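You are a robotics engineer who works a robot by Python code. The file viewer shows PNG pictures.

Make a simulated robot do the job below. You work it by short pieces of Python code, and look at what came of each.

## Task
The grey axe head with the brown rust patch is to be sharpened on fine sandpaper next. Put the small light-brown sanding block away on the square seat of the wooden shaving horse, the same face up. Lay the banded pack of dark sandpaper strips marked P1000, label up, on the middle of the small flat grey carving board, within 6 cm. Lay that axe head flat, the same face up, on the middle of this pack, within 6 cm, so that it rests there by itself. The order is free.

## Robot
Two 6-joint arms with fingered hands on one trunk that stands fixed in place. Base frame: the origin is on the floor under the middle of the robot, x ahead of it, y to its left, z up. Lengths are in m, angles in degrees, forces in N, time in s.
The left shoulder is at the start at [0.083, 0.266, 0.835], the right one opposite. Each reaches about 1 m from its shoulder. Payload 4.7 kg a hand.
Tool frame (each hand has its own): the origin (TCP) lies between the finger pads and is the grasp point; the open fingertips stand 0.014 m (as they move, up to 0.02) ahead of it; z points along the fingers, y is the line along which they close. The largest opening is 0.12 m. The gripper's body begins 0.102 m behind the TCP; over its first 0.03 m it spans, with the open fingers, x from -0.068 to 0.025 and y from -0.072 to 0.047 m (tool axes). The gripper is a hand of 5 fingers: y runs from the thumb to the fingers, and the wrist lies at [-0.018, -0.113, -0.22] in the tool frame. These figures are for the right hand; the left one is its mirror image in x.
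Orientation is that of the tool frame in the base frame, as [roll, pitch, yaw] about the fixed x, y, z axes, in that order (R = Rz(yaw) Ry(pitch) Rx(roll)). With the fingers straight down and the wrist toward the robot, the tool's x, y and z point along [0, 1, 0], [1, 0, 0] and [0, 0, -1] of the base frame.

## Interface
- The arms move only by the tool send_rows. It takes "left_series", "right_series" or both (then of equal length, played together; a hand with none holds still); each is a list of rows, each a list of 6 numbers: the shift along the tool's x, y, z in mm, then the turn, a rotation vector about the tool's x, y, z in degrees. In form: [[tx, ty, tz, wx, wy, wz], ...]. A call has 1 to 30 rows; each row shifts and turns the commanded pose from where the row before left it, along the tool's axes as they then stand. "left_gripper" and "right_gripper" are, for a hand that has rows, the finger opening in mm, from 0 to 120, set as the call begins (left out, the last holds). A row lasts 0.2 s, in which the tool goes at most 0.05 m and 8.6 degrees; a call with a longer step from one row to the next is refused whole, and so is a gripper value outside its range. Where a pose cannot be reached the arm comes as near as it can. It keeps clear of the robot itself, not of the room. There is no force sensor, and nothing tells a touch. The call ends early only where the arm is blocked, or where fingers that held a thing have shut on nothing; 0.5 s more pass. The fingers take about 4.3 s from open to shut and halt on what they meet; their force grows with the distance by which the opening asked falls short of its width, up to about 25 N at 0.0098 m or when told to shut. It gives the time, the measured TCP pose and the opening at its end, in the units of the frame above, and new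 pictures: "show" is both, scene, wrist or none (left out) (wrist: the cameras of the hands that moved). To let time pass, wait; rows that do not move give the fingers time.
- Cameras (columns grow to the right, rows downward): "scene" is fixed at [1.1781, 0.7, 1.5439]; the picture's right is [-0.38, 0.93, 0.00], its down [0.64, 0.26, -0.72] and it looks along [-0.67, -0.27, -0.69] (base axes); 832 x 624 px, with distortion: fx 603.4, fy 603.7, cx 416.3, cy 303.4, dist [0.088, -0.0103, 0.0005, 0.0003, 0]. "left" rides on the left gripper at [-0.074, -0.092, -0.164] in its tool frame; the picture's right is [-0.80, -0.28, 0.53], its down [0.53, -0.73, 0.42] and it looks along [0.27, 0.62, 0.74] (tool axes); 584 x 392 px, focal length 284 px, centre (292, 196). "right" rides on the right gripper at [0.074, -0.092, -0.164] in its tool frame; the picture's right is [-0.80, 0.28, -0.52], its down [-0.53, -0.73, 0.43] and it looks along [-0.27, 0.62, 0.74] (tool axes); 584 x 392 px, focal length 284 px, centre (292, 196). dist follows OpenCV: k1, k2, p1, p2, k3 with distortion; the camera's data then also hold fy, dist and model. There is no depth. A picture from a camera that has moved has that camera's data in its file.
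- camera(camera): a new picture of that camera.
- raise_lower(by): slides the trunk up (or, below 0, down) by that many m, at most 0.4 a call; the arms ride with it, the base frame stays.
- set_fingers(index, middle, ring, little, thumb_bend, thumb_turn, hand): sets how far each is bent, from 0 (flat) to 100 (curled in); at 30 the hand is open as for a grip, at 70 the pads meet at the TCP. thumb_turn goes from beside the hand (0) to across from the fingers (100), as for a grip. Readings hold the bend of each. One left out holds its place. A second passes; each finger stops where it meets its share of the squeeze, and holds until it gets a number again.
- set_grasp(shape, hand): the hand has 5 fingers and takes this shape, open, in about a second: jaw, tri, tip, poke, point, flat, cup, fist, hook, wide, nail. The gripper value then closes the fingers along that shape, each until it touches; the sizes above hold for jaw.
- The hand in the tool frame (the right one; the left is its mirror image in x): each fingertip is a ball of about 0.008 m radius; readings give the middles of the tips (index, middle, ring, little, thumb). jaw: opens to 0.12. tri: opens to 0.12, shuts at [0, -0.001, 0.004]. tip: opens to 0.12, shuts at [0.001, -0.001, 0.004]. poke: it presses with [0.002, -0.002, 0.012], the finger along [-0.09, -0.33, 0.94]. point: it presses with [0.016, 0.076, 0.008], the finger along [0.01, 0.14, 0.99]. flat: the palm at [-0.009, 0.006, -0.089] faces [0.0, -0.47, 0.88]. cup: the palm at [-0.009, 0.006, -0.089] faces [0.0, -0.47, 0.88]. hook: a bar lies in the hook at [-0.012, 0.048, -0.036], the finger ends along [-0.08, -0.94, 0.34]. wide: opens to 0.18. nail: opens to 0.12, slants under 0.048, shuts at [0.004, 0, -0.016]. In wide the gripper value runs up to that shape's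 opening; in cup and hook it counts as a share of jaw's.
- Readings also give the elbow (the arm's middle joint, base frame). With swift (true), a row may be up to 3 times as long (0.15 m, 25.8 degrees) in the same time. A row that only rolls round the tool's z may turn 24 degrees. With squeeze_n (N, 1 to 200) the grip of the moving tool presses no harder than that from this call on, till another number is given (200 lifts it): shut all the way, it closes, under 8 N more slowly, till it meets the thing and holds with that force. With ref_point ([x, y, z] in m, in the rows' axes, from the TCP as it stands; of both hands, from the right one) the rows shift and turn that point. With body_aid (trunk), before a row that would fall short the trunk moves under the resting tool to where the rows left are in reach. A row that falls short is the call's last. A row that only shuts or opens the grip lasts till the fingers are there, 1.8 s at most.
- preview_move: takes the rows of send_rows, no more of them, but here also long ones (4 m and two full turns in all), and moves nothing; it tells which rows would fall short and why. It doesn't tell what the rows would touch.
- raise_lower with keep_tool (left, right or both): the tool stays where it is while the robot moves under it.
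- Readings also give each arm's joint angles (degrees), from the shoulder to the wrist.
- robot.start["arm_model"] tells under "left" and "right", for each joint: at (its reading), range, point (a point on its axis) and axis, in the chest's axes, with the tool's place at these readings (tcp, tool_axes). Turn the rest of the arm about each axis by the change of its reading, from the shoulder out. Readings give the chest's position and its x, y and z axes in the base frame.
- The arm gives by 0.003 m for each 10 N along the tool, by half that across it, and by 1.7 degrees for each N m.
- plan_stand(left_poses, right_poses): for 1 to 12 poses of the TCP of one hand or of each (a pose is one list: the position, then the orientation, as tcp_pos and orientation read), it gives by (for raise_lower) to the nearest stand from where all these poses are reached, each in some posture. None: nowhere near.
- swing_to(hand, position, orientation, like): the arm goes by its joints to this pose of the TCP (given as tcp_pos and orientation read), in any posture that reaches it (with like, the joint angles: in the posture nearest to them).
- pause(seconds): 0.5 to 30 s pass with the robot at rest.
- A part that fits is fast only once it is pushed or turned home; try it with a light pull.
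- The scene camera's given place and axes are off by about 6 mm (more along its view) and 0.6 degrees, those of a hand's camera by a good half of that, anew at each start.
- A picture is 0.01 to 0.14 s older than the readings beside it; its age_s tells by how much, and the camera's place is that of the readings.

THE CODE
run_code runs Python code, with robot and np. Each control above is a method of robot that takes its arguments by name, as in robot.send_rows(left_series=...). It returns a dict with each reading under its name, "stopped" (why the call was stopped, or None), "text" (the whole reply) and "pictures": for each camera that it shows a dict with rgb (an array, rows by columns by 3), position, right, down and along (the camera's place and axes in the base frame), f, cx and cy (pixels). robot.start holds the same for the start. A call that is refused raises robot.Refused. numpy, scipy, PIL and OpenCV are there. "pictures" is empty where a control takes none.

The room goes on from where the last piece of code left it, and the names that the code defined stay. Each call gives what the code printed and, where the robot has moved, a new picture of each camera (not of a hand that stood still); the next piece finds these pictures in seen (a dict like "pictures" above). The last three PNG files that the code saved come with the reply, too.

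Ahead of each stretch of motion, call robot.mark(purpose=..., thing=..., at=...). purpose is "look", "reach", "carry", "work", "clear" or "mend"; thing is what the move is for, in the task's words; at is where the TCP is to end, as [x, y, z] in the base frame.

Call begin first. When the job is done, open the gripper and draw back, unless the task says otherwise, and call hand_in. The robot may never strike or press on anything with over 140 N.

Request:
begin()

```text
The code runs in /workdir/runs/start0.
time: 0.0
left_tcp_pos: [0.3988, 0.4143, 0.9618]
left_orientation: [-180.0, 0.1, 90.0]
left_width: 0.1197
left_shape: jaw
left_bend: [30.0, 30.0, 30.0, 30.0, 30.0, 97.0]
left_fingertips: [[-0.0066, 0.0678, 0.0043], [0.0123, 0.0678, 0.0046], [0.033, 0.0692, 0.0004], [0.0511, 0.0669, -0.0215], [0.0002, -0.0694, 0.0023]]
left_joint angles: [35.9, 131.1, 0.0, 121.5, -57.9, 69.3, -143.8]
left_elbow: [0.0066, 0.59, 1.1012]
right_tcp_pos: [0.7062, 0.0681, 1.0916]
right_orientation: [-179.9, 0.1, 90.0]
right_width: 0.1196
right_shape: jaw
right_bend: [30.0, 30.0, 30.0, 30.0, 30.0, 97.0]
right_fingertips: [[0.0069, 0.069, 0.0043], [-0.013, 0.0678, 0.0047], [-0.0327, 0.0695, 0.0008], [-0.0514, 0.0673, -0.022], [-0.0001, -0.0692, 0.0034]]
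right_joint angles: [120.6, 4.6, 0.0, 35.1, 12.8, -114.0, 28.7]
right_elbow: [0.431, -0.0963, 1.0642]
trunk travel left (down, up): [-0.308, 0.632]
chest position: [0.0028, 0.0015, 0.8303]
chest axes: [[1.0, 0.0, -0.0032], [0.0, 1.0, -0.0024], [0.0032, 0.0024, 1.0]]
at 0 s; pictures: scene, right, left
```

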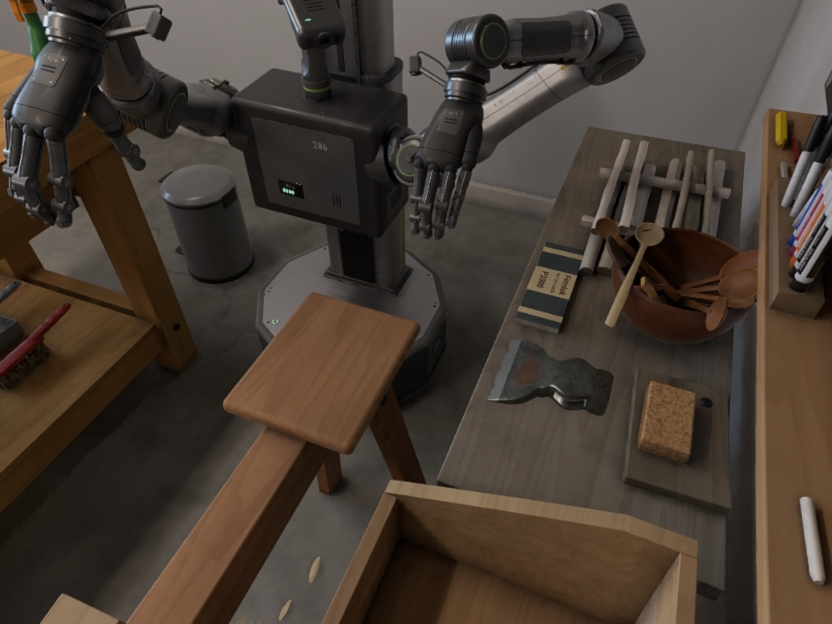

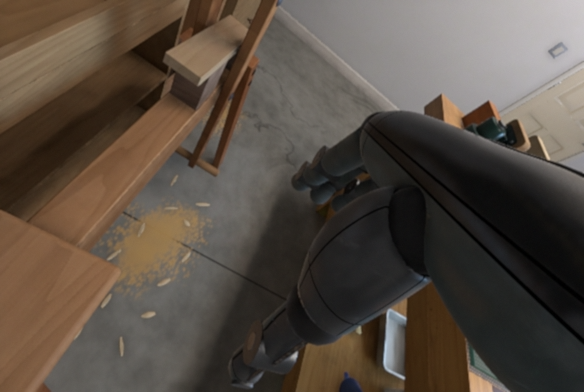

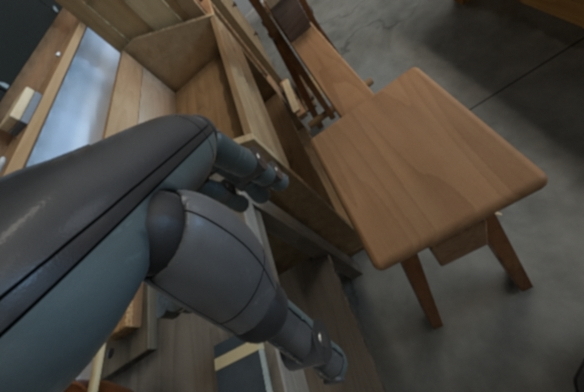

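```python
import cv2, json
from PIL import Image
print(robot.start.keys())
print(robot.start['arm_model'])
for k,p in robot.start['pictures'].items():
    print(k,{a:b for a,b in p.items() if a!='rgb'})
P0=robot.start['pictures']
def crop(pic,x0,y0,x1,y1,s,name,gain=1.0):
    im=pic['rgb'] if isinstance(pic,dict) else pic
    c=im[y0:y1,x0:x1].astype(np.float32)
    c=np.clip(255*(c/255*gain),0,255).astype(np.uint8)
    c=cv2.resize(c,None,fx=s,fy=s,interpolation=cv2.INTER_CUBIC)
    Image.fromarray(c).save(name)
crop(P0['scene'],460,210,780,540,3,'a.png',1.6)
crop(P0['scene'],200,270,460,500,4,'b.png',1.3)
crop(P0['left'],0,0,584,392,2,'c.png',1.6)
```

```text
dict_keys(['stopped', 'text', 'time', 'left_tcp_pos', 'left_orientation', 'left_width', 'left_shape', 'left_bend', 'left_fingertips', 'left_joint angles', 'left_elbow', 'right_tcp_pos', 'right_orientation', 'right_width', 'right_shape', 'right_bend', 'right_fingertips', 'right_joint angles', 'right_elbow', 'trunk travel left (down, up)', 'chest position', 'chest axes', 'pictures', 'arm_model'])
{'left': {'at': [35.89, 131.15, 0.0, 121.51, -57.91, 69.26, -143.75], 'range': [[-66.0, 170.0], [-23.0, 147.0], [0.0, 0.0], [2.0, 144.0], [-164.0, 164.0], [-115.0, 115.0], [-172.0, 172.0]], 'point': [[0.0673, 0.1893, 0.001], [0.0804, 0.2636, 0.0053], [0.0497, 0.3628, 0.0803], [0.0041, 0.5886, 0.2734], [0.0962, 0.5492, 0.3172], [0.2768, 0.4265, 0.3556], [0.3101, 0.4267, 0.3119]], 'axis': [[0.001, -0.9546, -0.2978], [0.8084, -0.1746, 0.5622], [0.0, 0.0, 0.0], [0.5376, 0.6081, -0.5841], [-0.8146, 0.5536, -0.1733], [0.4703, 0.8051, 0.3615], [-0.6061, -0.0031, 0.7954]], 'slides': [False, False, False, False, False, False, False], 'tcp': [0.3914, 0.4095, 0.1359], 'tool_axes': [[-0.0001, 1.0, 0.0038], [1.0, 0.0, 0.0054], [0.0054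, 0.0038, -1.0]]}, 'right': {'at': [120.65, 4.59, 0.0, 35.09, 12.79, -113.99, 28.65], 'range': [[-66.0, 170.0], [-23.0, 147.0], [0.0, 0.0], [2.0, 144.0], [-164.0, 164.0], [-115.0, 115.0], [-172.0, 172.0]], 'point': [[0.0673, -0.1933, 0.0001], [0.0864, -0.2589, 0.0322], [0.1938, -0.2135, 0.0853], [0.4277, -0.0994, 0.2357], [0.4977, -0.0541, 0.3063], [0.5845, 0.0423, 0.4861], [0.6178, 0.0425, 0.4423]], 'axis': [[-0.0009, -0.956, 0.2932], [0.5124, -0.2523, -0.8208], [0.0, 0.0, 0.0], [0.1864, -0.9004, 0.3931], [0.3913, 0.435, 0.811], [0.3812, -0.8787, 0.2874], [0.6062, 0.0028, -0.7953]], 'slides': [False, False, False, False, False, False, False], 'tcp': [0.6991, 0.0609, 0.2665], 'tool_axes': [[0.0002, 1.0, 0.0037], [1.0, -0.0002, 0.0054], [0.0054, 0.0037, -1.0]]}}
scene {'position': array([1.1781, 0.7   , 1.5439]), 'right': array([-0.3754,  0.9269,  0.    ]), 'down': array([ 0.6427,  0.2603, -0.7206]), 'along': array([-0.6679, -0.2705, -0.6934]), 'f': 603.4, 'cx': 416.3, 'cy': 303.4, 'fy': 603.7, 'dist': array([ 0.088 , -0.0103,  0.0005,  0.0003,  0.    ]), 'model': 'radial', 'age_s': 0.035}
right {'position': array([0.6158, 0.14  , 1.256 ]), 'right': array([ 0.2803, -0.8036,  0.5252]), 'down': array([-0.7329, -0.5324, -0.4236]), 'along': array([ 0.62  , -0.2662, -0.7381]), 'f': 284.0, 'cx': 292.0, 'cy': 196.0, 'age_s': 0.036}
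left {'position': array([0.3066, 0.3404, 1.1273]), 'right': array([-0.2794, -0.8045, -0.5241]), 'down': array([-0.734 ,  0.5309, -0.4237]), 'along': array([ 0.6191,  0.2664, -0.7388]), 'f': 284.0, 'cx': 292.0, 'cy': 196.0, 'age_s': 0.031}
at 0 s; pictures: a.png, b.png, c.png
```

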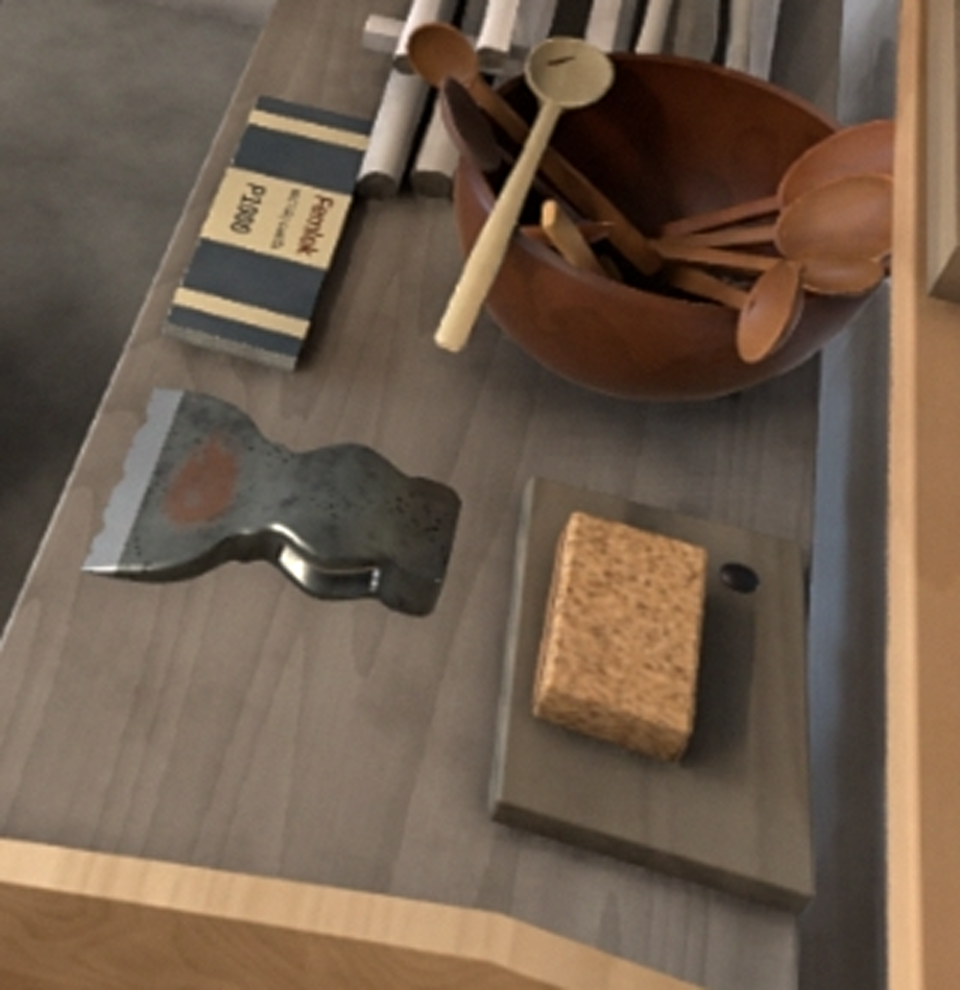

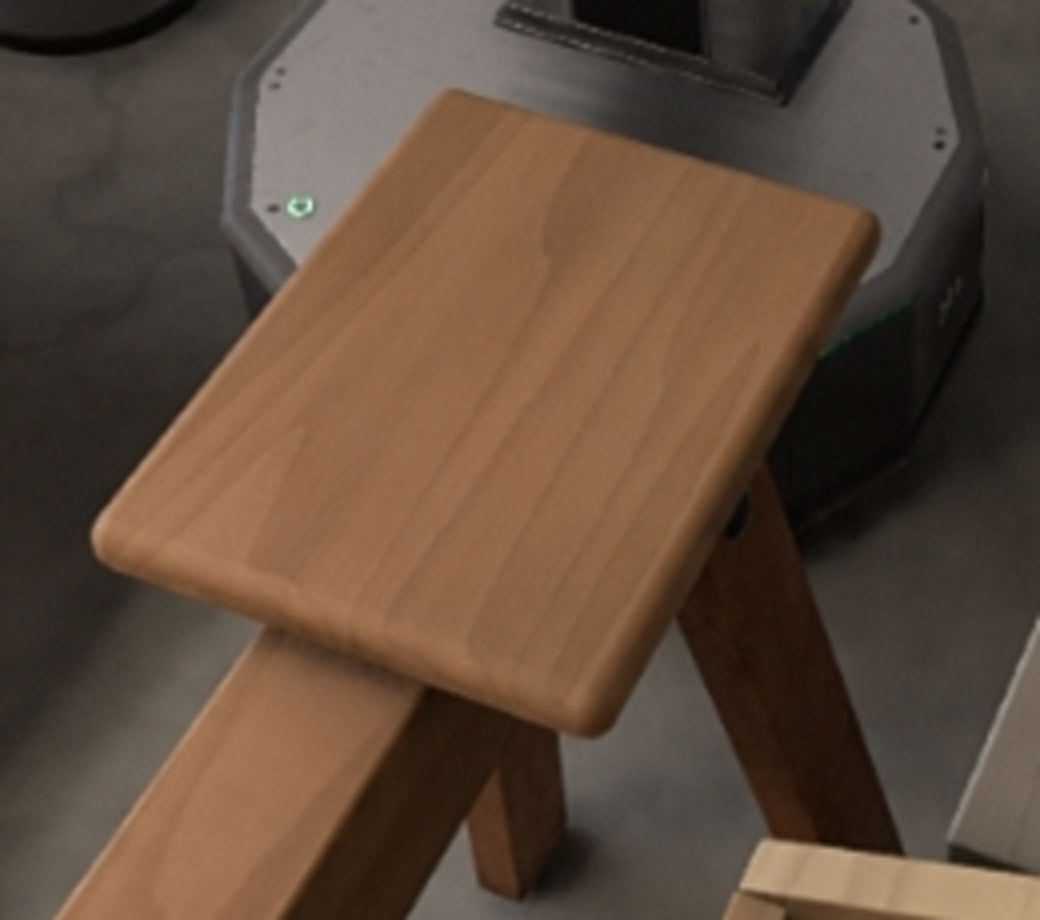

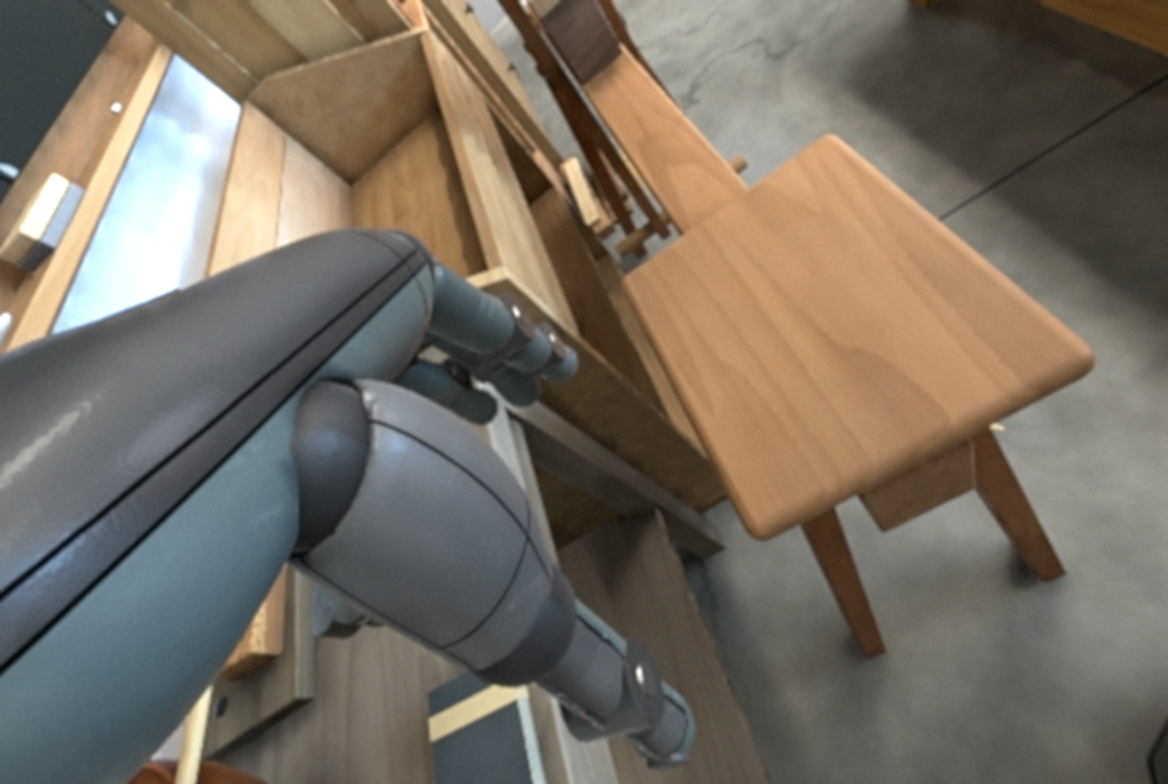

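```python
from scipy.spatial.transform import Rotation as Rot, Slerp
np.set_printoptions(precision=4,suppress=True,linewidth=160)
def KD(p):
    K=np.array([[p['f'],0,p['cx']],[0,p.get('fy',p['f']),p['cy']],[0,0,1.]])
    return K,np.array(p.get('dist',np.zeros(5)),float)
def Rc(p): return np.array([p['right'],p['down'],p['along']]).T
def ray(p,uv):
    K,D=KD(p)
    n=cv2.undistortPoints(np.array([[uv]],float),K,D)[0,0]
    d=Rc(p)@np.array([n[0],n[1],1]); return np.array(p['position']),d/np.linalg.norm(d)
def onz(p,uv,z):
    o,d=ray(p,uv); return o+d*(z-o[2])/d[2]
def proj(p,X):
    K,D=KD(p); X=np.atleast_2d(X).astype(float)
    c=(X-p['position'])@Rc(p)
    return cv2.projectPoints(c,np.zeros(3),np.zeros(3),K,D)[0][:,0]
def tri(*obs):
    A=np.zeros((3,3));b=np.zeros(3);rs=[]
    for p,uv in obs:
        o,d=ray(p,uv);M=np.eye(3)-np.outer(d,d);A+=M;b+=M@o;rs.append((o,M))
    X=np.linalg.solve(A,b)
    return X,[round(float(np.linalg.norm(M@(X-o))),4) for o,M in rs]
def avg(cam,n=6):
    ps=[robot.camera(camera=cam)['pictures'][cam] for i in range(n)]
    p=dict(ps[0]); p['rgb']=np.mean([q['rgb'].astype(np.float32) for q in ps],0)
    print('pic diff',np.abs(ps[0]['rgb'].astype(float)-ps[-1]['rgb']).mean())
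    return p
def zoom(pic,x0,y0,x1,y1,s,name,gain=1.0,step=10,pts=None,gamma=1.0):
    im=pic['rgb'] if isinstance(pic,dict) else pic
    c=im[y0:y1,x0:x1].astype(np.float32)
    c=cv2.resize(c,None,fx=s,fy=s,interpolation=cv2.INTER_CUBIC)
    c=np.ascontiguousarray(np.clip(255*(np.clip(c,0,255)/255*gain)**gamma,0,255).astype(np.uint8))
    for x in range((x0+step-1)//step*step,x1,step):
        X=int((x-x0+.5)*s); cv2.line(c,(X,0),(X,8),(255,255,0),1); cv2.putText(c,str(x),(X-12,20),0,0.38,(255,255,0),1)
        for y in range((y0+step-1)//step*step,y1,step):
            cv2.circle(c,(X,int((y-y0+.5)*s)),1,(0,255,255),-1)
    for y in range((y0+step-1)//step*step,y1,step):
        Y=int((y-y0+.5)*s); cv2.line(c,(0,Y),(8,Y),(255,255,0),1); cv2.putText(c,str(y),(10,Y+4),0,0.38,(255,255,0),1)
    if pts is not None:
        for u,v in pts: cv2.circle(c,(int((u-x0+.5)*s),int((v-y0+.5)*s)),3,(255,0,0),1)
    Image.fromarray(c).save(name)
S0=avg('scene');L0=avg('left');R0=avg('right')
zoom(L0,80,270,300,392,5,'a.png',2.0)
zoom(S0,500,230,620,350,8,'b.png',1.8)
zoom(S0,610,355,750,520,7,'c.png',1.8)
for a,b in [((313,293),(546,178)),((419,324),(379,267)),((224,403),(416,68))]:
    print(tri((S0,a),(L0,b)))
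```

```text
pic diff 0.7995138375246549
pic diff 2.4473852040816326
pic diff 9.644043833286739
(array([0.4448, 0.1805, 0.7324]), [0.0027, 0.0027])
(array([0.4441, 0.4043, 0.7286]), [0.0036, 0.0036])
(array([0.7308, 0.1754, 0.7286]), [0.0013, 0.0013])
at 0 s; pictures: a.png, b.png, c.png
```

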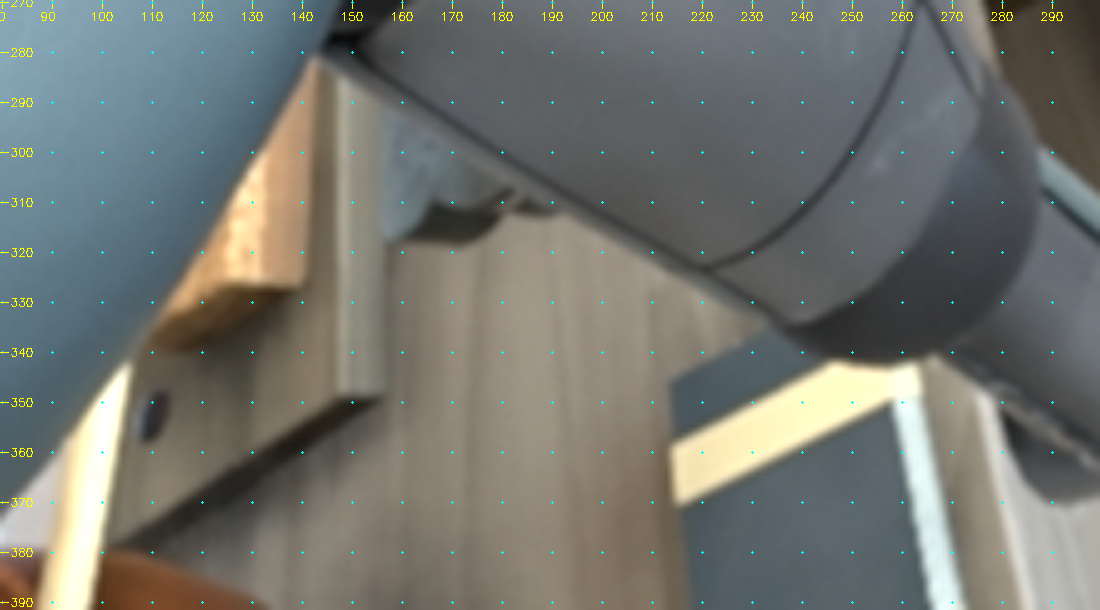

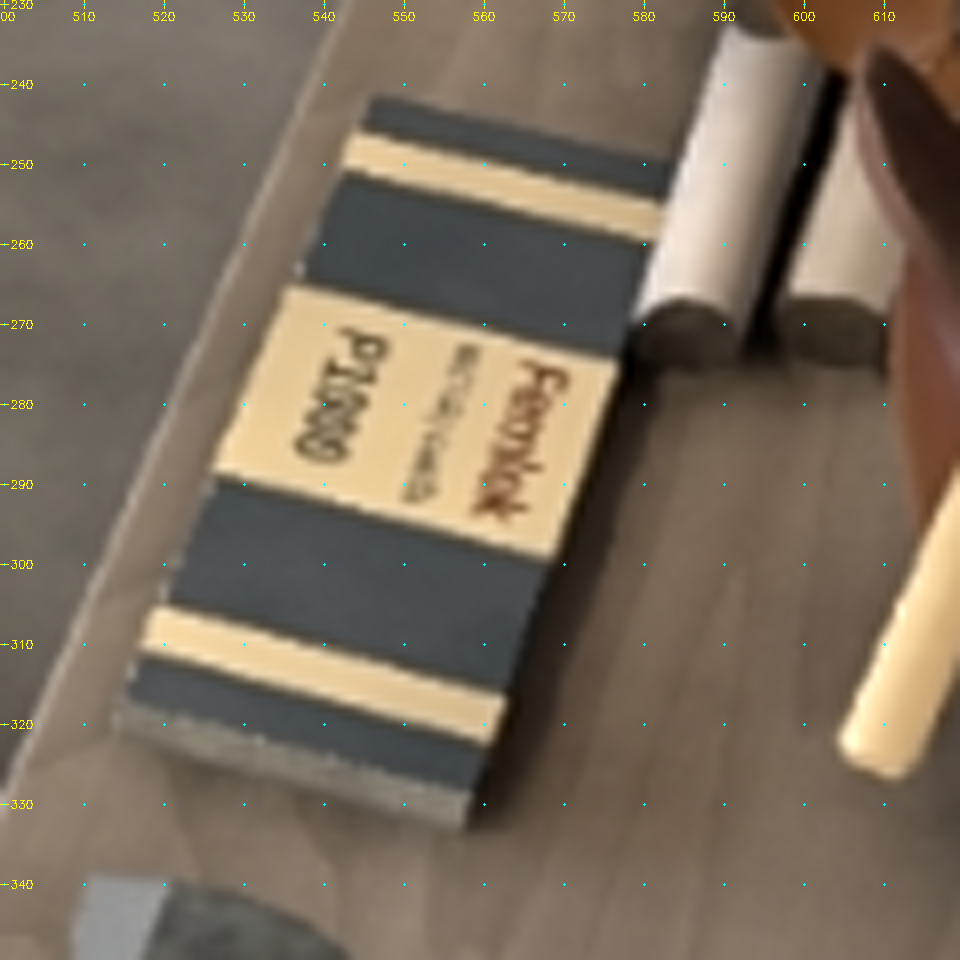

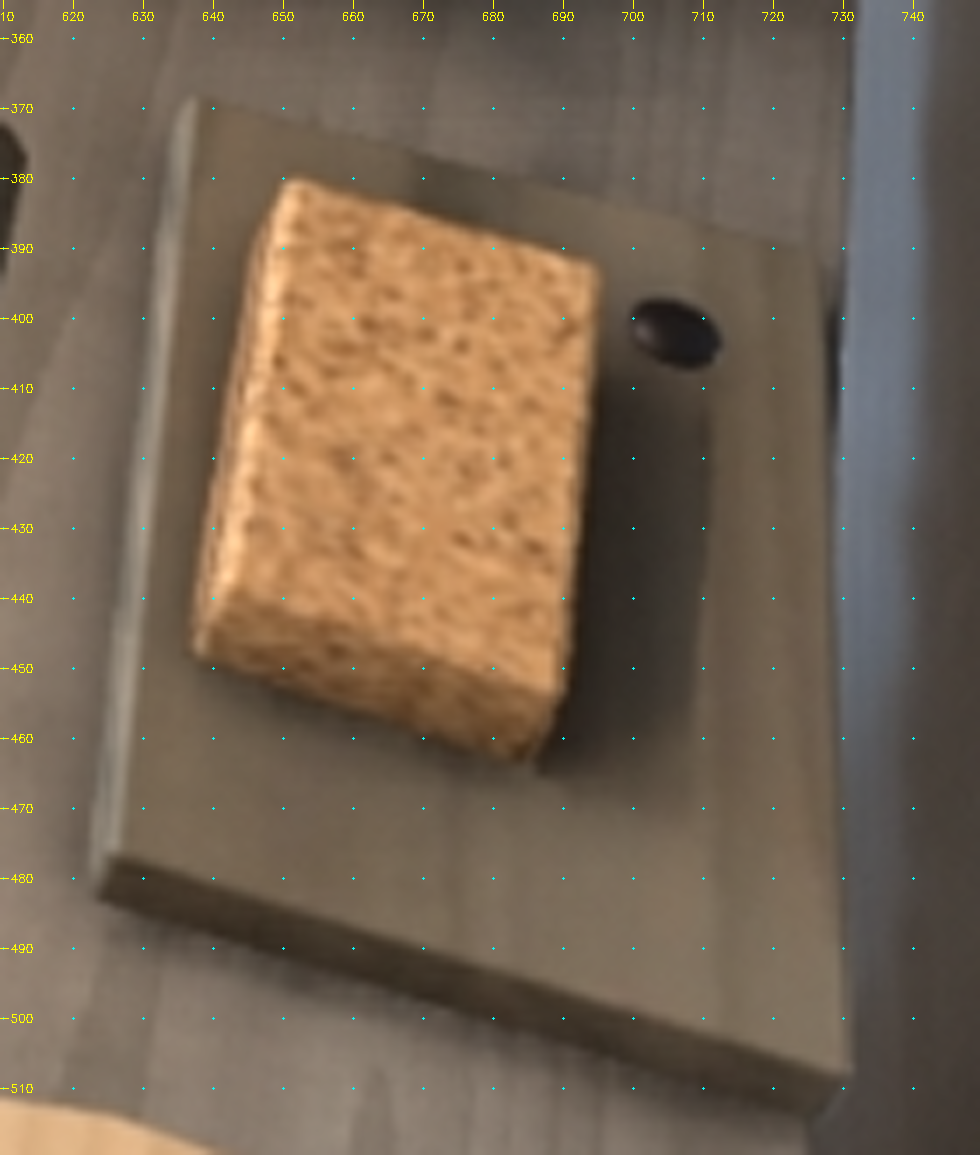

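```python
for n,a,b in [('board corner top',(637.5,368.3),(147.5,348.5)),('hole',(706,402),(110,353)),('block top corner',(650.5,380),(127,326)),
 ('pack corner',(558.3,328.5),(213.5,346.5)),('band1',(560.6,322.5),(214,359)),('band2',(562.7,316.7),(215,370.3)),('band3',(518.7,305),(258.5,349))]:
    print(n,tri((S0,a),(L0,b)))
zoom(S0,478,325,628,430,7,'a.png',1.8)
zoom(S0,560,90,832,400,3,'b.png',1.6,step=20)
zoom(S0,380,380,832,624,2,'c.png',1.6,step=20)
```

```text
board corner top (array([0.4751, 0.787 , 0.805 ]), [0.0028, 0.0028])
hole (array([0.5041, 0.8868, 0.806 ]), [0.0025, 0.0025])
block top corner (array([0.516 , 0.8043, 0.8315]), [0.0026, 0.0026])
pack corner (array([0.4292, 0.6538, 0.7981]), [0.0031, 0.0031])
band1 (array([0.4134, 0.6546, 0.7982]), [0.0027, 0.0027])
band2 (array([0.3992, 0.6548, 0.7988]), [0.0031, 0.0031])
band3 (array([0.3987, 0.5774, 0.7992]), [0.0023, 0.0023])
at 0 s; pictures: a.png, b.png, c.png
```

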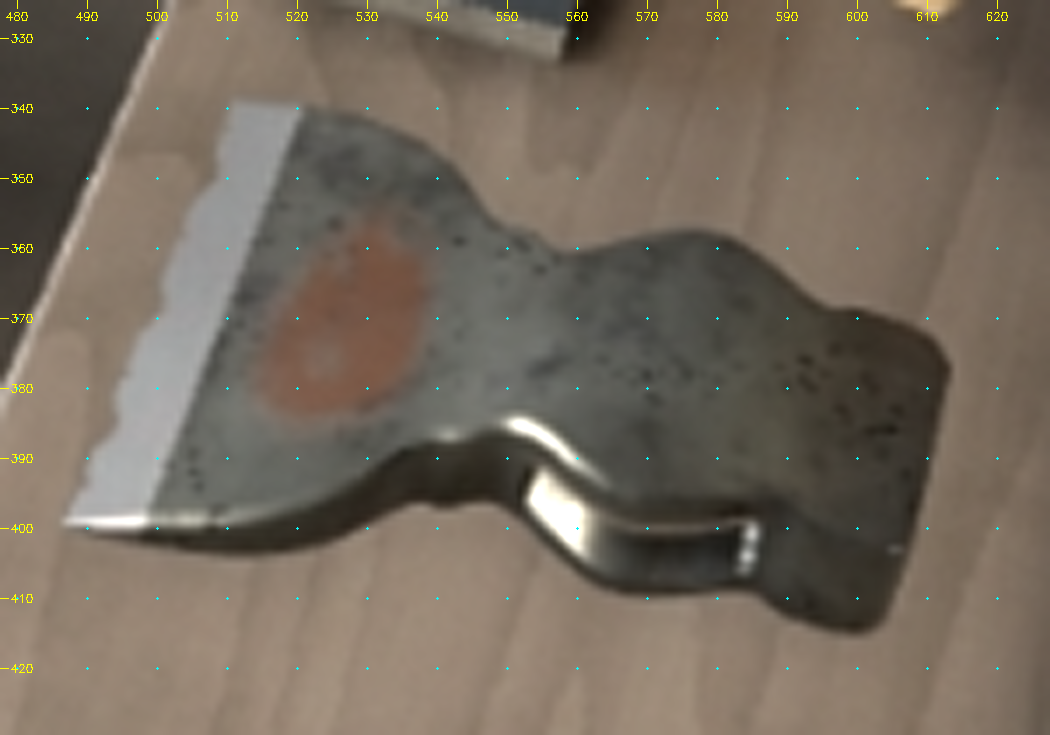

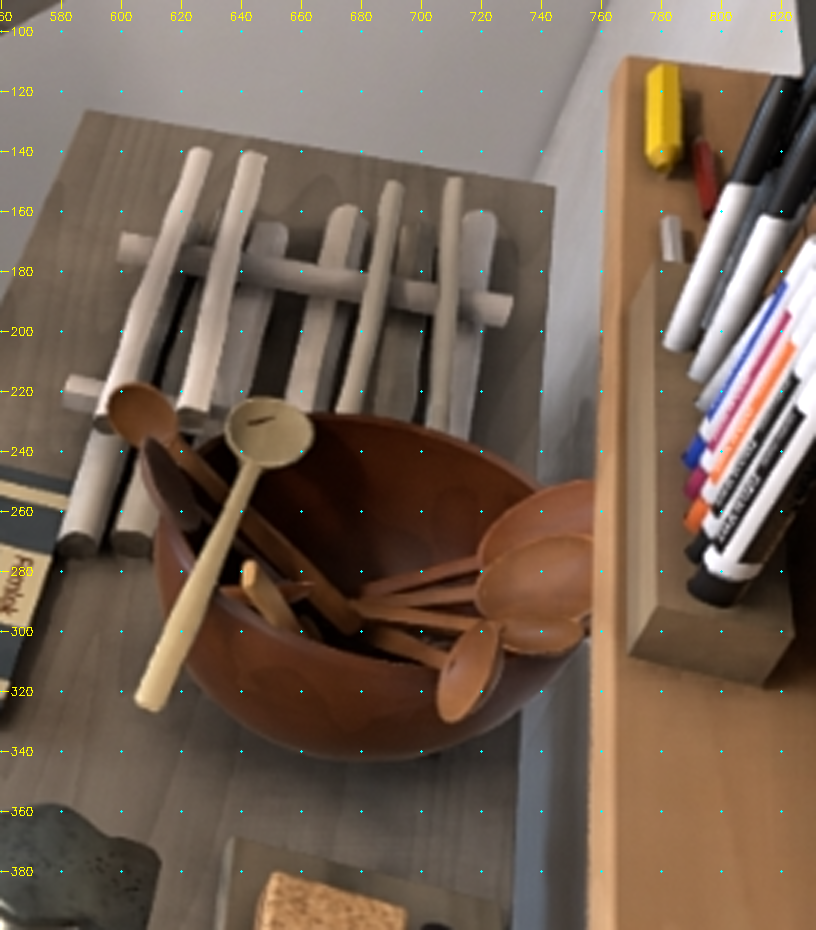

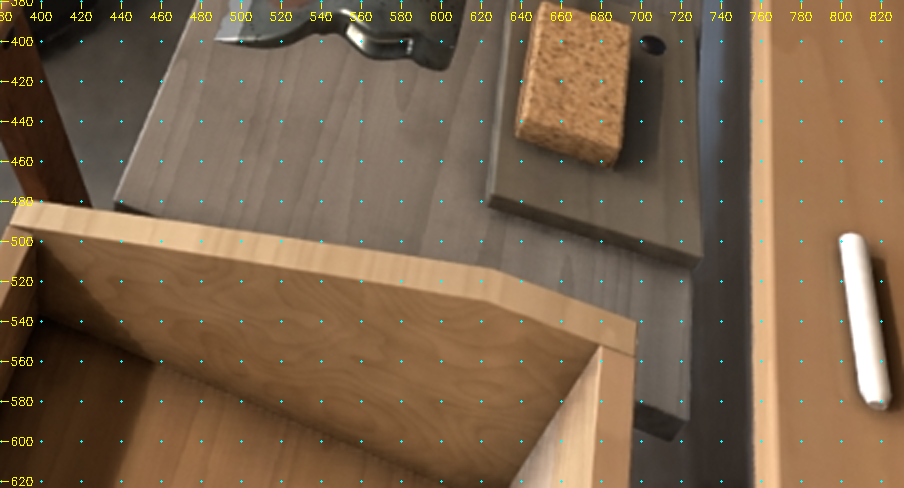

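```python
def show(n,pts,z,p=None):
    p=p or S0
    print(n,z); 
    for q in pts: print('  ',q,onz(p,q,z))
show('board',[(637.5,368.3),(726,390.5),(731.3,508),(625.5,476.3)],0.805)
show('block',[(650.5,380),(695,392.3),(690.3,453.5),(642,439)],0.8315)
show('pack',[(546,241.3),(558.3,328.5),(515.3,316.8),(535.3,265),(576.7,274.7),(568.5,299),(526.3,288.5)],0.7985)
show('axe',[(487,399),(510,339),(558,360.5),(577,357.5),(596,369),(613,374),(607,404),(586,399),(568,398),(550,386),(538,388)],0.81)
show('table',[(436,481),(588,126),(744,151),(724,589)],0.787)
show('seat',[(313,293),(419,324),(224,403),(349,449)],0.73)
def height(p,top,bot,ztop):
    X=onz(p,top,ztop); 
    zs=np.arange(0,0.3,0.0005); e=[np.linalg.norm(proj(p,X-[0,0,h])[0]-bot) for h in zs]
    return zs[np.argmin(e)],min(e)
print('board',height(S0,(731.3,508),(726.5,514.5),0.805),height(S0,(625.5,476.3),(622.5,483),0.805))
print('block',height(S0,(690.3,453.5),(685,464),0.8315),height(S0,(642,439),(637,449),0.8315))
print('pack',height(S0,(558.3,328.5),(557,333.3),0.7985))
print('axe',height(S0,(607,403),(602.5,415),0.815))
zoom(L0,0,0,300,200,4,'a.png',1.4,step=20)
zoom(L0,200,100,400,392,4,'b.png',1.8,step=20)
zoom(R0,0,0,584,392,2,'c.png',1.6,step=40)
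```

```text
board 0.805
   (637.5, 368.3) [0.4721 0.7889 0.805 ]
   (726, 390.5) [0.4664 0.9146 0.805 ]
   (731.3, 508) [0.6643 0.9257 0.805 ]
   (625.5, 476.3) [0.6711 0.7978 0.805 ]
block 0.8315
   (650.5, 380) [0.5133 0.8061 0.8315]
   (695, 392.3) [0.5123 0.8669 0.8315]
   (690.3, 453.5) [0.6217 0.8676 0.8315]
   (642, 439) [0.6232 0.807  0.8315]
pack 0.7985
   (546, 241.3) [0.1989 0.581  0.7985]
   (558.3, 328.5) [0.4265 0.656  0.7985]
   (515.3, 316.8) [0.4266 0.5812 0.7985]
   (535.3, 265) [0.2777 0.5793 0.7985]
   (576.7, 274.7) [0.2766 0.657  0.7985]
   (568.5, 299) [0.3476 0.6568 0.7985]
   (526.3, 288.5) [0.3485 0.5803 0.7985]
axe 0.81
   (487, 399) [0.6231 0.5898 0.81  ]
   (510, 339) [0.4916 0.5887 0.81  ]
   (558, 360.5) [0.5079 0.6714 0.81  ]
   (577, 357.5) [0.4902 0.6978 0.81  ]
   (596, 369) [0.5027 0.7296 0.81  ]
   (613, 374) [0.5029 0.7554 0.81  ]
   (607, 404) [0.5642 0.7561 0.81  ]
   (586, 399) [0.5668 0.726  0.81  ]
   (568, 398) [0.5752 0.7011 0.81  ]
   (550, 386) [0.5631 0.6713 0.81  ]
   (538, 388) [0.5738 0.6553 0.81  ]
table 0.787
   (436, 481) [0.7656 0.5622 0.787 ]
   (588, 126) [-0.3209  0.5658  0.787 ]
   (744, 151) [-0.3225  0.9269  0.787 ]
   (724, 589) [0.7636 0.9247 0.787 ]
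seat 0.73
   (313, 293) [0.4433 0.1822 0.73  ]
   (419, 324) [0.4439 0.4081 0.73  ]
   (224, 403) [0.7318 0.1778 0.73  ]
   (349, 449) [0.7343 0.4079 0.73  ]
board (np.float64(0.0175), np.float64(0.16083193842985577)) (np.float64(0.0175), np.float64(0.09859375825279316))
block (np.float64(0.025), np.float64(0.48459806402356964)) (np.float64(0.025), np.float64(0.5150228189345843))
pack (np.float64(0.012), np.float64(0.17084913471862143))
axe (np.float64(0.03), np.float64(0.26220614321211577))
at 0 s; pictures: a.png, b.png, c.png
```

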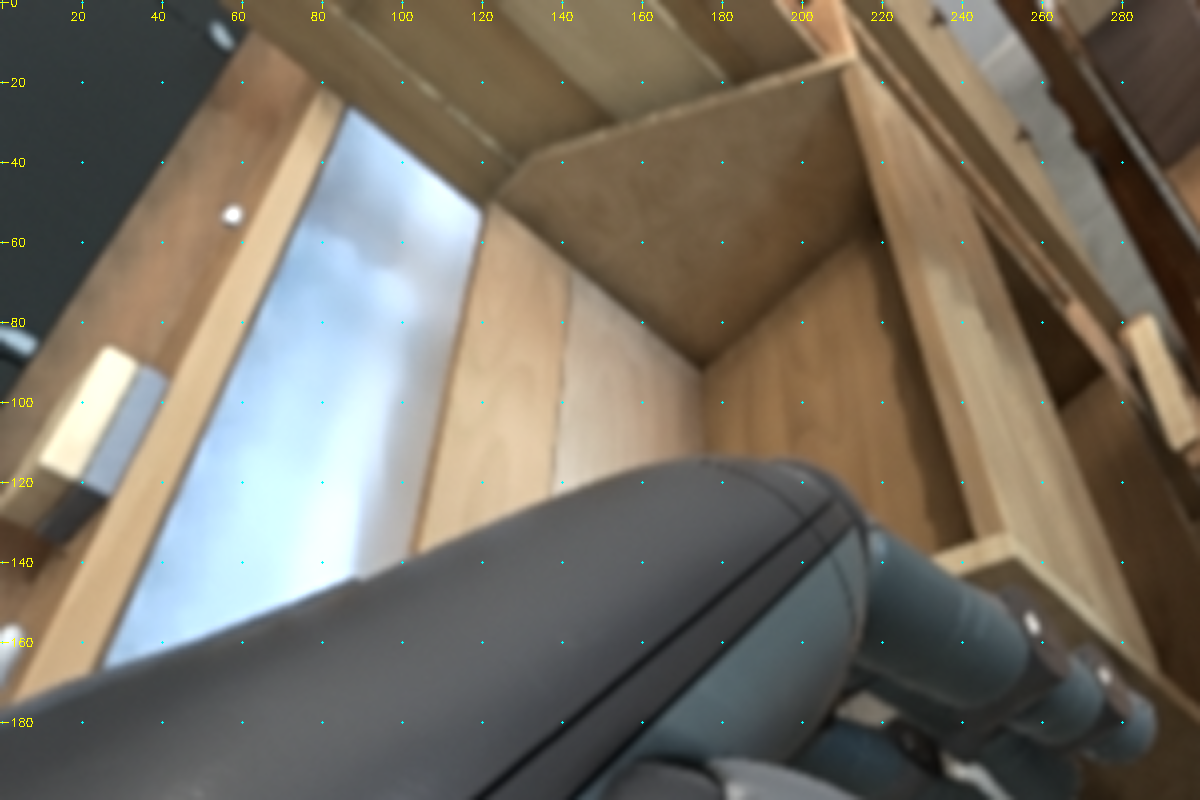

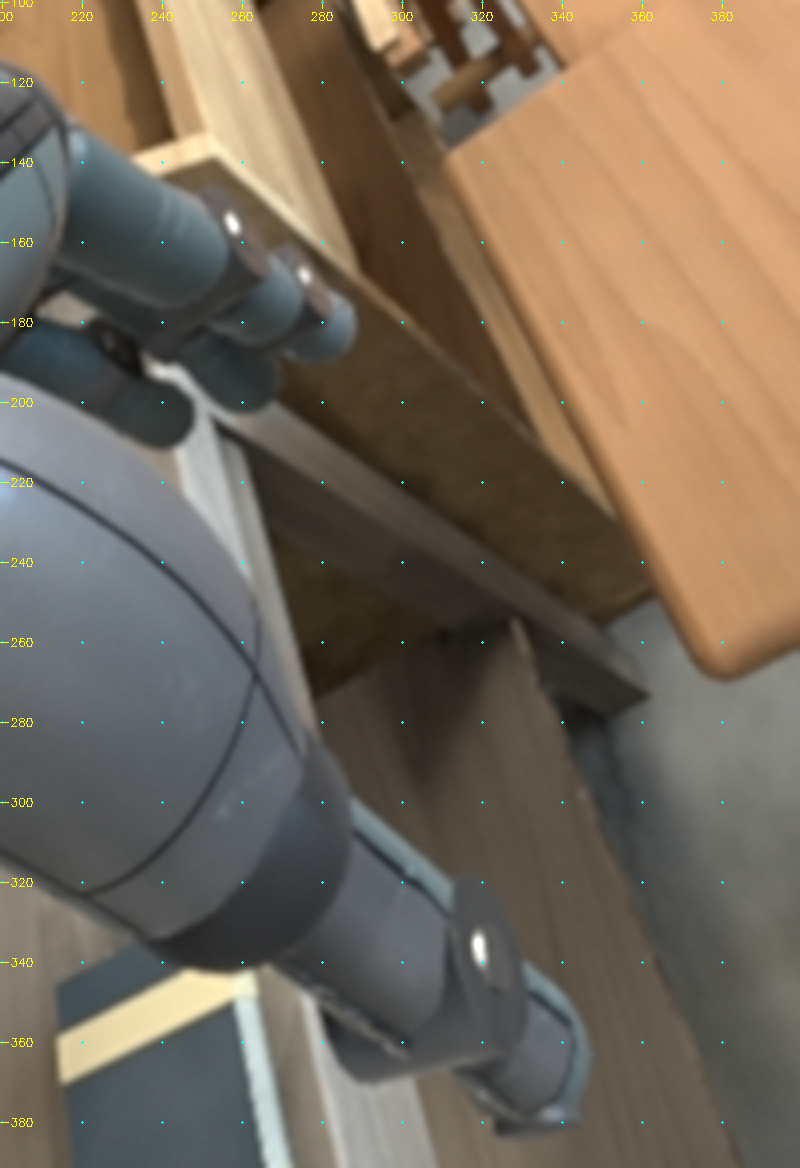

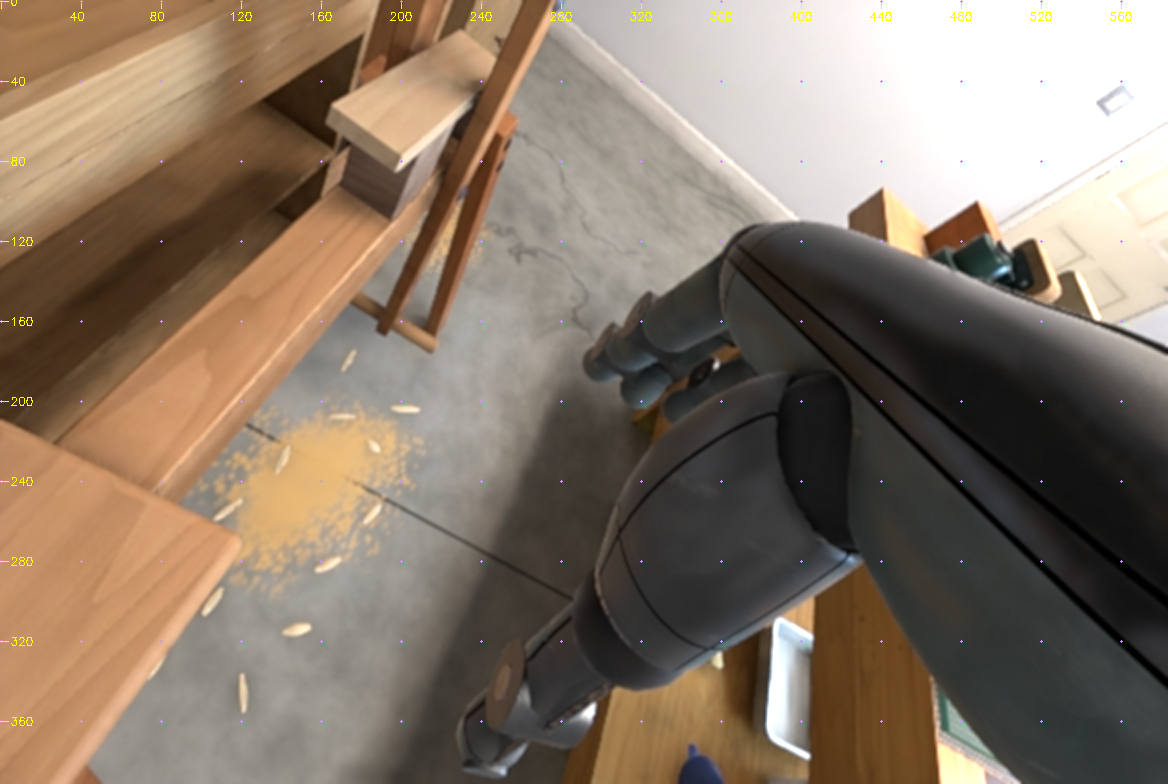

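```python
def plane(p,a,b):
    o,d1=ray(p,a);_,d2=ray(p,b);n=np.cross(d1,d2);return o,n/np.linalg.norm(n)
def onplane(p,uv,pl):
    o,d=ray(p,uv);return o+d*((pl[0]-o)@pl[1])/(d@pl[1])
print('bin corner',tri((S0,(392,480)),(L0,(253,137))))
pl=plane(L0,(79,22),(2,172))
for uv in [(768,110),(765,300),(767,620)]: print('ledge top',onplane(S0,uv,pl))
pl=plane(L0,(86,27),(25,166))
for uv in [(762,122),(756,300),(757,620)]: print('ledge bottom',onplane(S0,uv,pl))
pl=plane(L0,(101.5,350),(92.5,390))
for uv in [(609,324),(625,285),(645,243),(649,233)]: print('spoon',onplane(S0,uv,pl))
for z in (0.86,0.88,0.9): show('bowl rim',[(612,260),(630,295),(680,311),(660,227),(720,241),(750,305)],z)
show('sticks',[(580,272),(592,272)],0.80)
show('sticks',[(582,220),(600,172)],0.82)
show('sticks',[(595,230),(626,140)],0.85)
print(proj(L0,[[0.4,0.8,0.88],[0.43,0.8,0.88],[0.45,0.8,0.88]]))
for z in (0.86,0.88,0.9): show('bowl rim L',[(80,380),(100,379),(115,383),(132,391)],z,L0)
```

```text
bin corner (array([0.7862, 0.5016, 0.7836]), [0.0031, 0.0031])
ledge top [0.0184 0.8838 1.0384]
ledge top [0.5323 0.8825 1.0395]
ledge top [0.9136 0.8786 1.0409]
ledge bottom [0.0007 0.8857 1.0083]
ledge bottom [0.5013 0.8825 1.0122]
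ledge bottom [0.9032 0.8807 1.0152]
spoon [0.4961 0.7282 0.904 ]
spoon [0.4065 0.7368 0.9087]
spoon [0.2935 0.7513 0.9126]
spoon [0.2654 0.7537 0.9141]
bowl rim 0.86
   (612, 260) [0.2894 0.7093 0.86  ]
   (630, 295) [0.3693 0.7506 0.86  ]
   (680, 311) [0.3782 0.8278 0.86  ]
   (660, 227) [0.1611 0.7745 0.86  ]
   (720, 241) [0.1663 0.876  0.86  ]
   (750, 305) [0.3233 0.9264 0.86  ]
bowl rim 0.88
   (612, 260) [0.3154 0.709  0.88  ]
   (630, 295) [0.3929 0.7492 0.88  ]
   (680, 311) [0.4016 0.8241 0.88  ]
   (660, 227) [0.1909 0.7723 0.88  ]
   (720, 241) [0.1959 0.8708 0.88  ]
   (750, 305) [0.3483 0.9198 0.88  ]
bowl rim 0.9
   (612, 260) [0.3414 0.7087 0.9   ]
   (630, 295) [0.4166 0.7477 0.9   ]
   (680, 311) [0.4249 0.8204 0.9   ]
   (660, 227) [0.2206 0.7702 0.9   ]
   (720, 241) [0.2255 0.8657 0.9   ]
   (750, 305) [0.3733 0.9132 0.9   ]
sticks 0.8
   (580, 272) [0.2685 0.6612 0.8   ]
   (592, 272) [0.2603 0.6817 0.8   ]
sticks 0.82
   (582, 220) [0.1333 0.6346 0.82  ]
   (600, 172) [-0.0579  0.6359  0.82  ]
sticks 0.85
   (595, 230) [0.1992 0.6659 0.85  ]
   (626, 140) [-0.1609  0.6683  0.85  ]
[[ 83.6874 415.2612]
 [ 87.5887 388.1971]
 [ 89.9852 371.5722]]
bowl rim L 0.86
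   (80, 380) [0.4579 0.8607 0.86  ]
   (100, 379) [0.4428 0.8089 0.86  ]
   (115, 383) [0.4265 0.7725 0.86  ]
   (132, 391) [0.4058 0.735  0.86  ]
bowl rim L 0.88
   (80, 380) [0.4466 0.8218 0.88  ]
   (100, 379) [0.4326 0.7738 0.88  ]
   (115, 383) [0.4175 0.7402 0.88  ]
   (132, 391) [0.3984 0.7055 0.88  ]
bowl rim L 0.9
   (80, 380) [0.4353 0.7828 0.9   ]
   (100, 379) [0.4224 0.7388 0.9   ]
   (115, 383) [0.4085 0.7079 0.9   ]
   (132, 391) [0.3909 0.6759 0.9   ]
at 0 s; pictures: none, as the robot has not moved
```

```python
from scipy.optimize import least_squares
AM=robot.start['arm_model']['left']
J=[0,1,3,4,5,6]
q0=np.array(AM['at'])[J]; rng=np.array(AM['range'])[J]
PT=np.array(AM['point'])[J]; AX=np.array(AM['axis'])[J]; AX/=np.linalg.norm(AX,axis=1)[:,None]
CH=np.array(robot.start['chest position']); CA=np.array(robot.start['chest axes']).T
TA=Rot.from_matrix(np.array(AM['tool_axes']).T).as_matrix()
def fk(q,dz=0):
    R=np.eye(3);t=np.zeros(3);pts=[]
    for i in range(6):
        pts.append(R@PT[i]+t)
        Ri=Rot.from_rotvec(AX[i]*np.radians(q[i]-q0[i])).as_matrix()
        t=t+R@(PT[i]-Ri@PT[i]);R=R@Ri
    c=CH+[0,0,dz]
    return CA@(R@np.array(AM['tcp'])+t)+c, CA@R@TA, np.array(pts)@CA.T+c
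def ik(p,R,qi,dz=0):
    def f(q):
        a,B,_=fk(q,dz); return np.r_[(a-p),0.3*Rot.from_matrix(B@R.T).as_rotvec()]
    s=least_squares(f,np.clip(qi,rng[:,0]+.01,rng[:,1]-.01),bounds=(rng[:,0],rng[:,1]),x_scale=50)
    return s.x,np.linalg.norm(s.fun)
def ori(yaw,lean_y=0,lean_x=0):
    return (Rot.from_euler('xyz',[180,0,yaw],degrees=True)*Rot.from_euler('y',lean_y,degrees=True)*Rot.from_euler('x',lean_x,degrees=True)).as_matrix()
print(fk(q0))
keys={'block':([0.575,0.836,0.82],ori(180)),'seat180':([0.59,0.295,0.745],ori(180)),'seat135':([0.59,0.295,0.745],ori(135)),'seat90':([0.59,0.295,0.745],ori(90)),'pack':([0.32,0.618,0.80],ori(180)),'axe90':([0.535,0.68,0.805],ori(90)),'axe90l':([0.535,0.68,0.805],ori(90,25)),'axe270':([0.535,0.68,0.805],ori(270)),'axeplace':([0.57,0.84,0.835],ori(180,25))}
print(ori(90,25))
for dz in (0,0.15,0.3,0.45):
    print('dz',dz)
    for k,(p,R) in keys.items():
        pa,Ra,_=fk(q0,dz); q=q0.copy(); em=0
        sl=Slerp([0,1],Rot.from_matrix([Ra,R]))
        if k=='axe270': sl=Slerp([0,.5,1],Rot.from_matrix([Ra,ori(180),R]))
        for s in np.linspace(0,1,8)[1:]:
            q,e=ik(pa+(np.array(p)-pa)*s,sl(s).as_matrix(),q,dz); em=max(e,em)
        P=fk(q,dz)[2]
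        print('  ',k,q.round(0),round(e,3),round(em,3),'elbow',P[2].round(2),'wrist',P[4].round(2))
```

```text
(array([0.3946, 0.4113, 0.964 ]), array([[-0.    ,  1.    ,  0.0022],
       [ 1.    ,  0.0001,  0.0014],
       [ 0.0014,  0.0022, -1.    ]]), array([[0.0701, 0.1908, 0.8306],
       [0.0832, 0.2651, 0.8347],
       [0.0078, 0.5908, 1.1023],
       [0.1   , 0.5515, 1.1459],
       [0.2807, 0.4289, 1.184 ],
       [0.3139, 0.4289, 1.1402]]))
[[ 0.      1.      0.    ]
 [ 0.9063 -0.      0.4226]
 [ 0.4226  0.     -0.9063]]
dz 0
   block [  56.   72.   62. -164.  114. -127.] 0.006 0.016 elbow [0.31 0.63 0.84] wrist [0.55 0.72 1.04]
   seat180 [ -9. 147. 131. -78.  44. -46.] 0.228 0.228 elbow [0.14 0.5  1.18] wrist [0.39 0.41 0.99]
   seat135 [ -10.  147.  134. -108.   29.  -60.] 0.167 0.167 elbow [0.15 0.5  1.18] wrist [0.38 0.4  0.97]
   seat90 [ -14.  147.  130. -133.    9.  -75.] 0.109 0.109 elbow [0.16 0.5  1.17] wrist [0.4  0.42 0.96]
   pack [ 16. 116. 129. -90. 115. -56.] 0.056 0.056 elbow [0.09 0.65 1.02] wrist [0.36 0.47 1.02]
   axe90 [  16.  103.   91.  -82.   69. -172.] 0.018 0.027 elbow [0.12 0.68 0.94] wrist [0.43 0.68 1.03]
   axe90l [   9.  110.  105. -102.   64. -165.] 0.001 0.013 elbow [0.1  0.67 0.98] wrist [0.42 0.6  1.01]
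   axe270 [-42. 147.  66. -33.  98. -26.] 0.085 0.085 elbow [0.26 0.52 1.11] wrist [0.54 0.68 1.04]
   axeplace [ -50.  147.   53.  -58.   69. -122.] 0.078 0.078 elbow [0.28 0.53 1.08] wrist [0.55 0.72 1.04]
dz 0.15
   block [  38.   69.   69. -157.  106. -115.] 0.0 0.016 elbow [0.27 0.64 0.9 ] wrist [0.56 0.72 1.04]
   seat180 [ -27.  147.  135. -104.   32.  -23.] 0.248 0.248 elbow [0.21 0.51 1.3 ] wrist [0.38 0.43 1.03]
   seat135 [ -30.  147.  137. -153.   29.  -21.] 0.193 0.193 elbow [0.22 0.51 1.29] wrist [0.37 0.43 1.01]
   seat90 [ -27.  147.  132. -164.   13.  -47.] 0.151 0.151 elbow [0.21 0.51 1.3 ] wrist [0.39 0.44 1.03]
   pack [ -10.  110.  138. -109.  101.  -41.] 0.038 0.047 elbow [0.1  0.67 1.12] wrist [0.34 0.47 1.  ]
   axe90 [  -5.  100.   97.  -86.   48. -172.] 0.006 0.043 elbow [0.1  0.69 1.05] wrist [0.42 0.69 1.02]
   axe90l [   2.   94.  111. -122.   64. -159.] 0.0 0.026 elbow [0.11 0.69 1.01] wrist [0.42 0.6  1.01]
   axe270 [-53. 147.  75. -29.  79. -25.] 0.093 0.093 elbow [0.29 0.54 1.22] wrist [0.53 0.68 1.06]
   axeplace [ -60.  147.   62.  -58.   55. -112.] 0.084 0.084 elbow [0.3  0.54 1.19] wrist [0.54 0.73 1.07]
dz 0.3
   block [  28.   62.   67. -160.   94. -109.] 0.0 0.025 elbow [0.25 0.63 0.98] wrist [0.56 0.72 1.04]
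   seat180 [ -45.  147.  134. -139.   27.    6.] 0.294 0.294 elbow [0.27 0.53 1.4 ] wrist [0.36 0.46 1.09]
   seat135 [ -43.  147.  134. -164.   28.  -12.] 0.251 0.251 elbow [0.27 0.53 1.4 ] wrist [0.36 0.46 1.1 ]
   seat90 [ -37.  147.  130. -164.   14.  -49.] 0.238 0.238 elbow [0.25 0.52 1.42] wrist [0.39 0.46 1.13]
   pack [ -18.   82.  136. -136.  107.  -52.] 0.0 0.045 elbow [0.04 0.69 1.07] wrist [0.3  0.5  1.02]
   axe90 [  -3.   78.   96. -108.   51. -172.] 0.009 0.047 elbow [0.09 0.68 1.04] wrist [0.42 0.69 1.03]
   axe90l [  -0.   71.  108. -141.   66. -166.] 0.0 0.03 elbow [0.1  0.67 0.99] wrist [0.42 0.6  1.01]
   axe270 [-64. 147.  81. -24.  59. -28.] 0.131 0.131 elbow [0.31 0.55 1.32] wrist [0.5  0.69 1.09]
   axeplace [  34.   61.   60. -164.  105. -126.] 0.063 0.063 elbow [0.28 0.62 0.99] wrist [0.58 0.74 1.06]
dz 0.45
   block [  24.   53.   55. -164.   77. -107.] 0.015 0.03 elbow [0.25 0.59 1.07] wrist [0.55 0.73 1.05]
   seat180 [ -59.  147.  130. -164.   25.   27.] 0.362 0.362 elbow [0.3  0.54 1.5 ] wrist [0.34 0.49 1.17]
   seat135 [ -52.  147.  130. -164.   25.  -12.] 0.341 0.341 elbow [0.29 0.53 1.52] wrist [0.36 0.48 1.21]
   seat90 [ -46.  147.  127. -164.   12.  -51.] 0.343 0.343 elbow [0.27 0.53 1.54] wrist [0.39 0.48 1.24]
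   pack [ -18.   53.  123. -164.  104.  -75.] 0.009 0.046 elbow [-0.01  0.6   1.03] wrist [0.3  0.51 1.03]
   axe90 [  -3.   60.   92. -128.   50. -172.] 0.039 0.044 elbow [0.08 0.64 1.06] wrist [0.41 0.66 1.03]
   axe90l [  -3.   52.   98. -157.   57. -172.] 0.016 0.03 elbow [0.08 0.6  1.02] wrist [0.41 0.6  1.01]
   axe270 [-66. 147.  93. -29.  41. -21.] 0.207 0.207 elbow [0.31 0.55 1.47] wrist [0.45 0.65 1.19]
   axeplace [  30.   54.   49. -164.   89. -124.] 0.082 0.082 elbow [0.28 0.59 1.09] wrist [0.57 0.75 1.08]
at 0 s; pictures: none, as the robot has not moved
```

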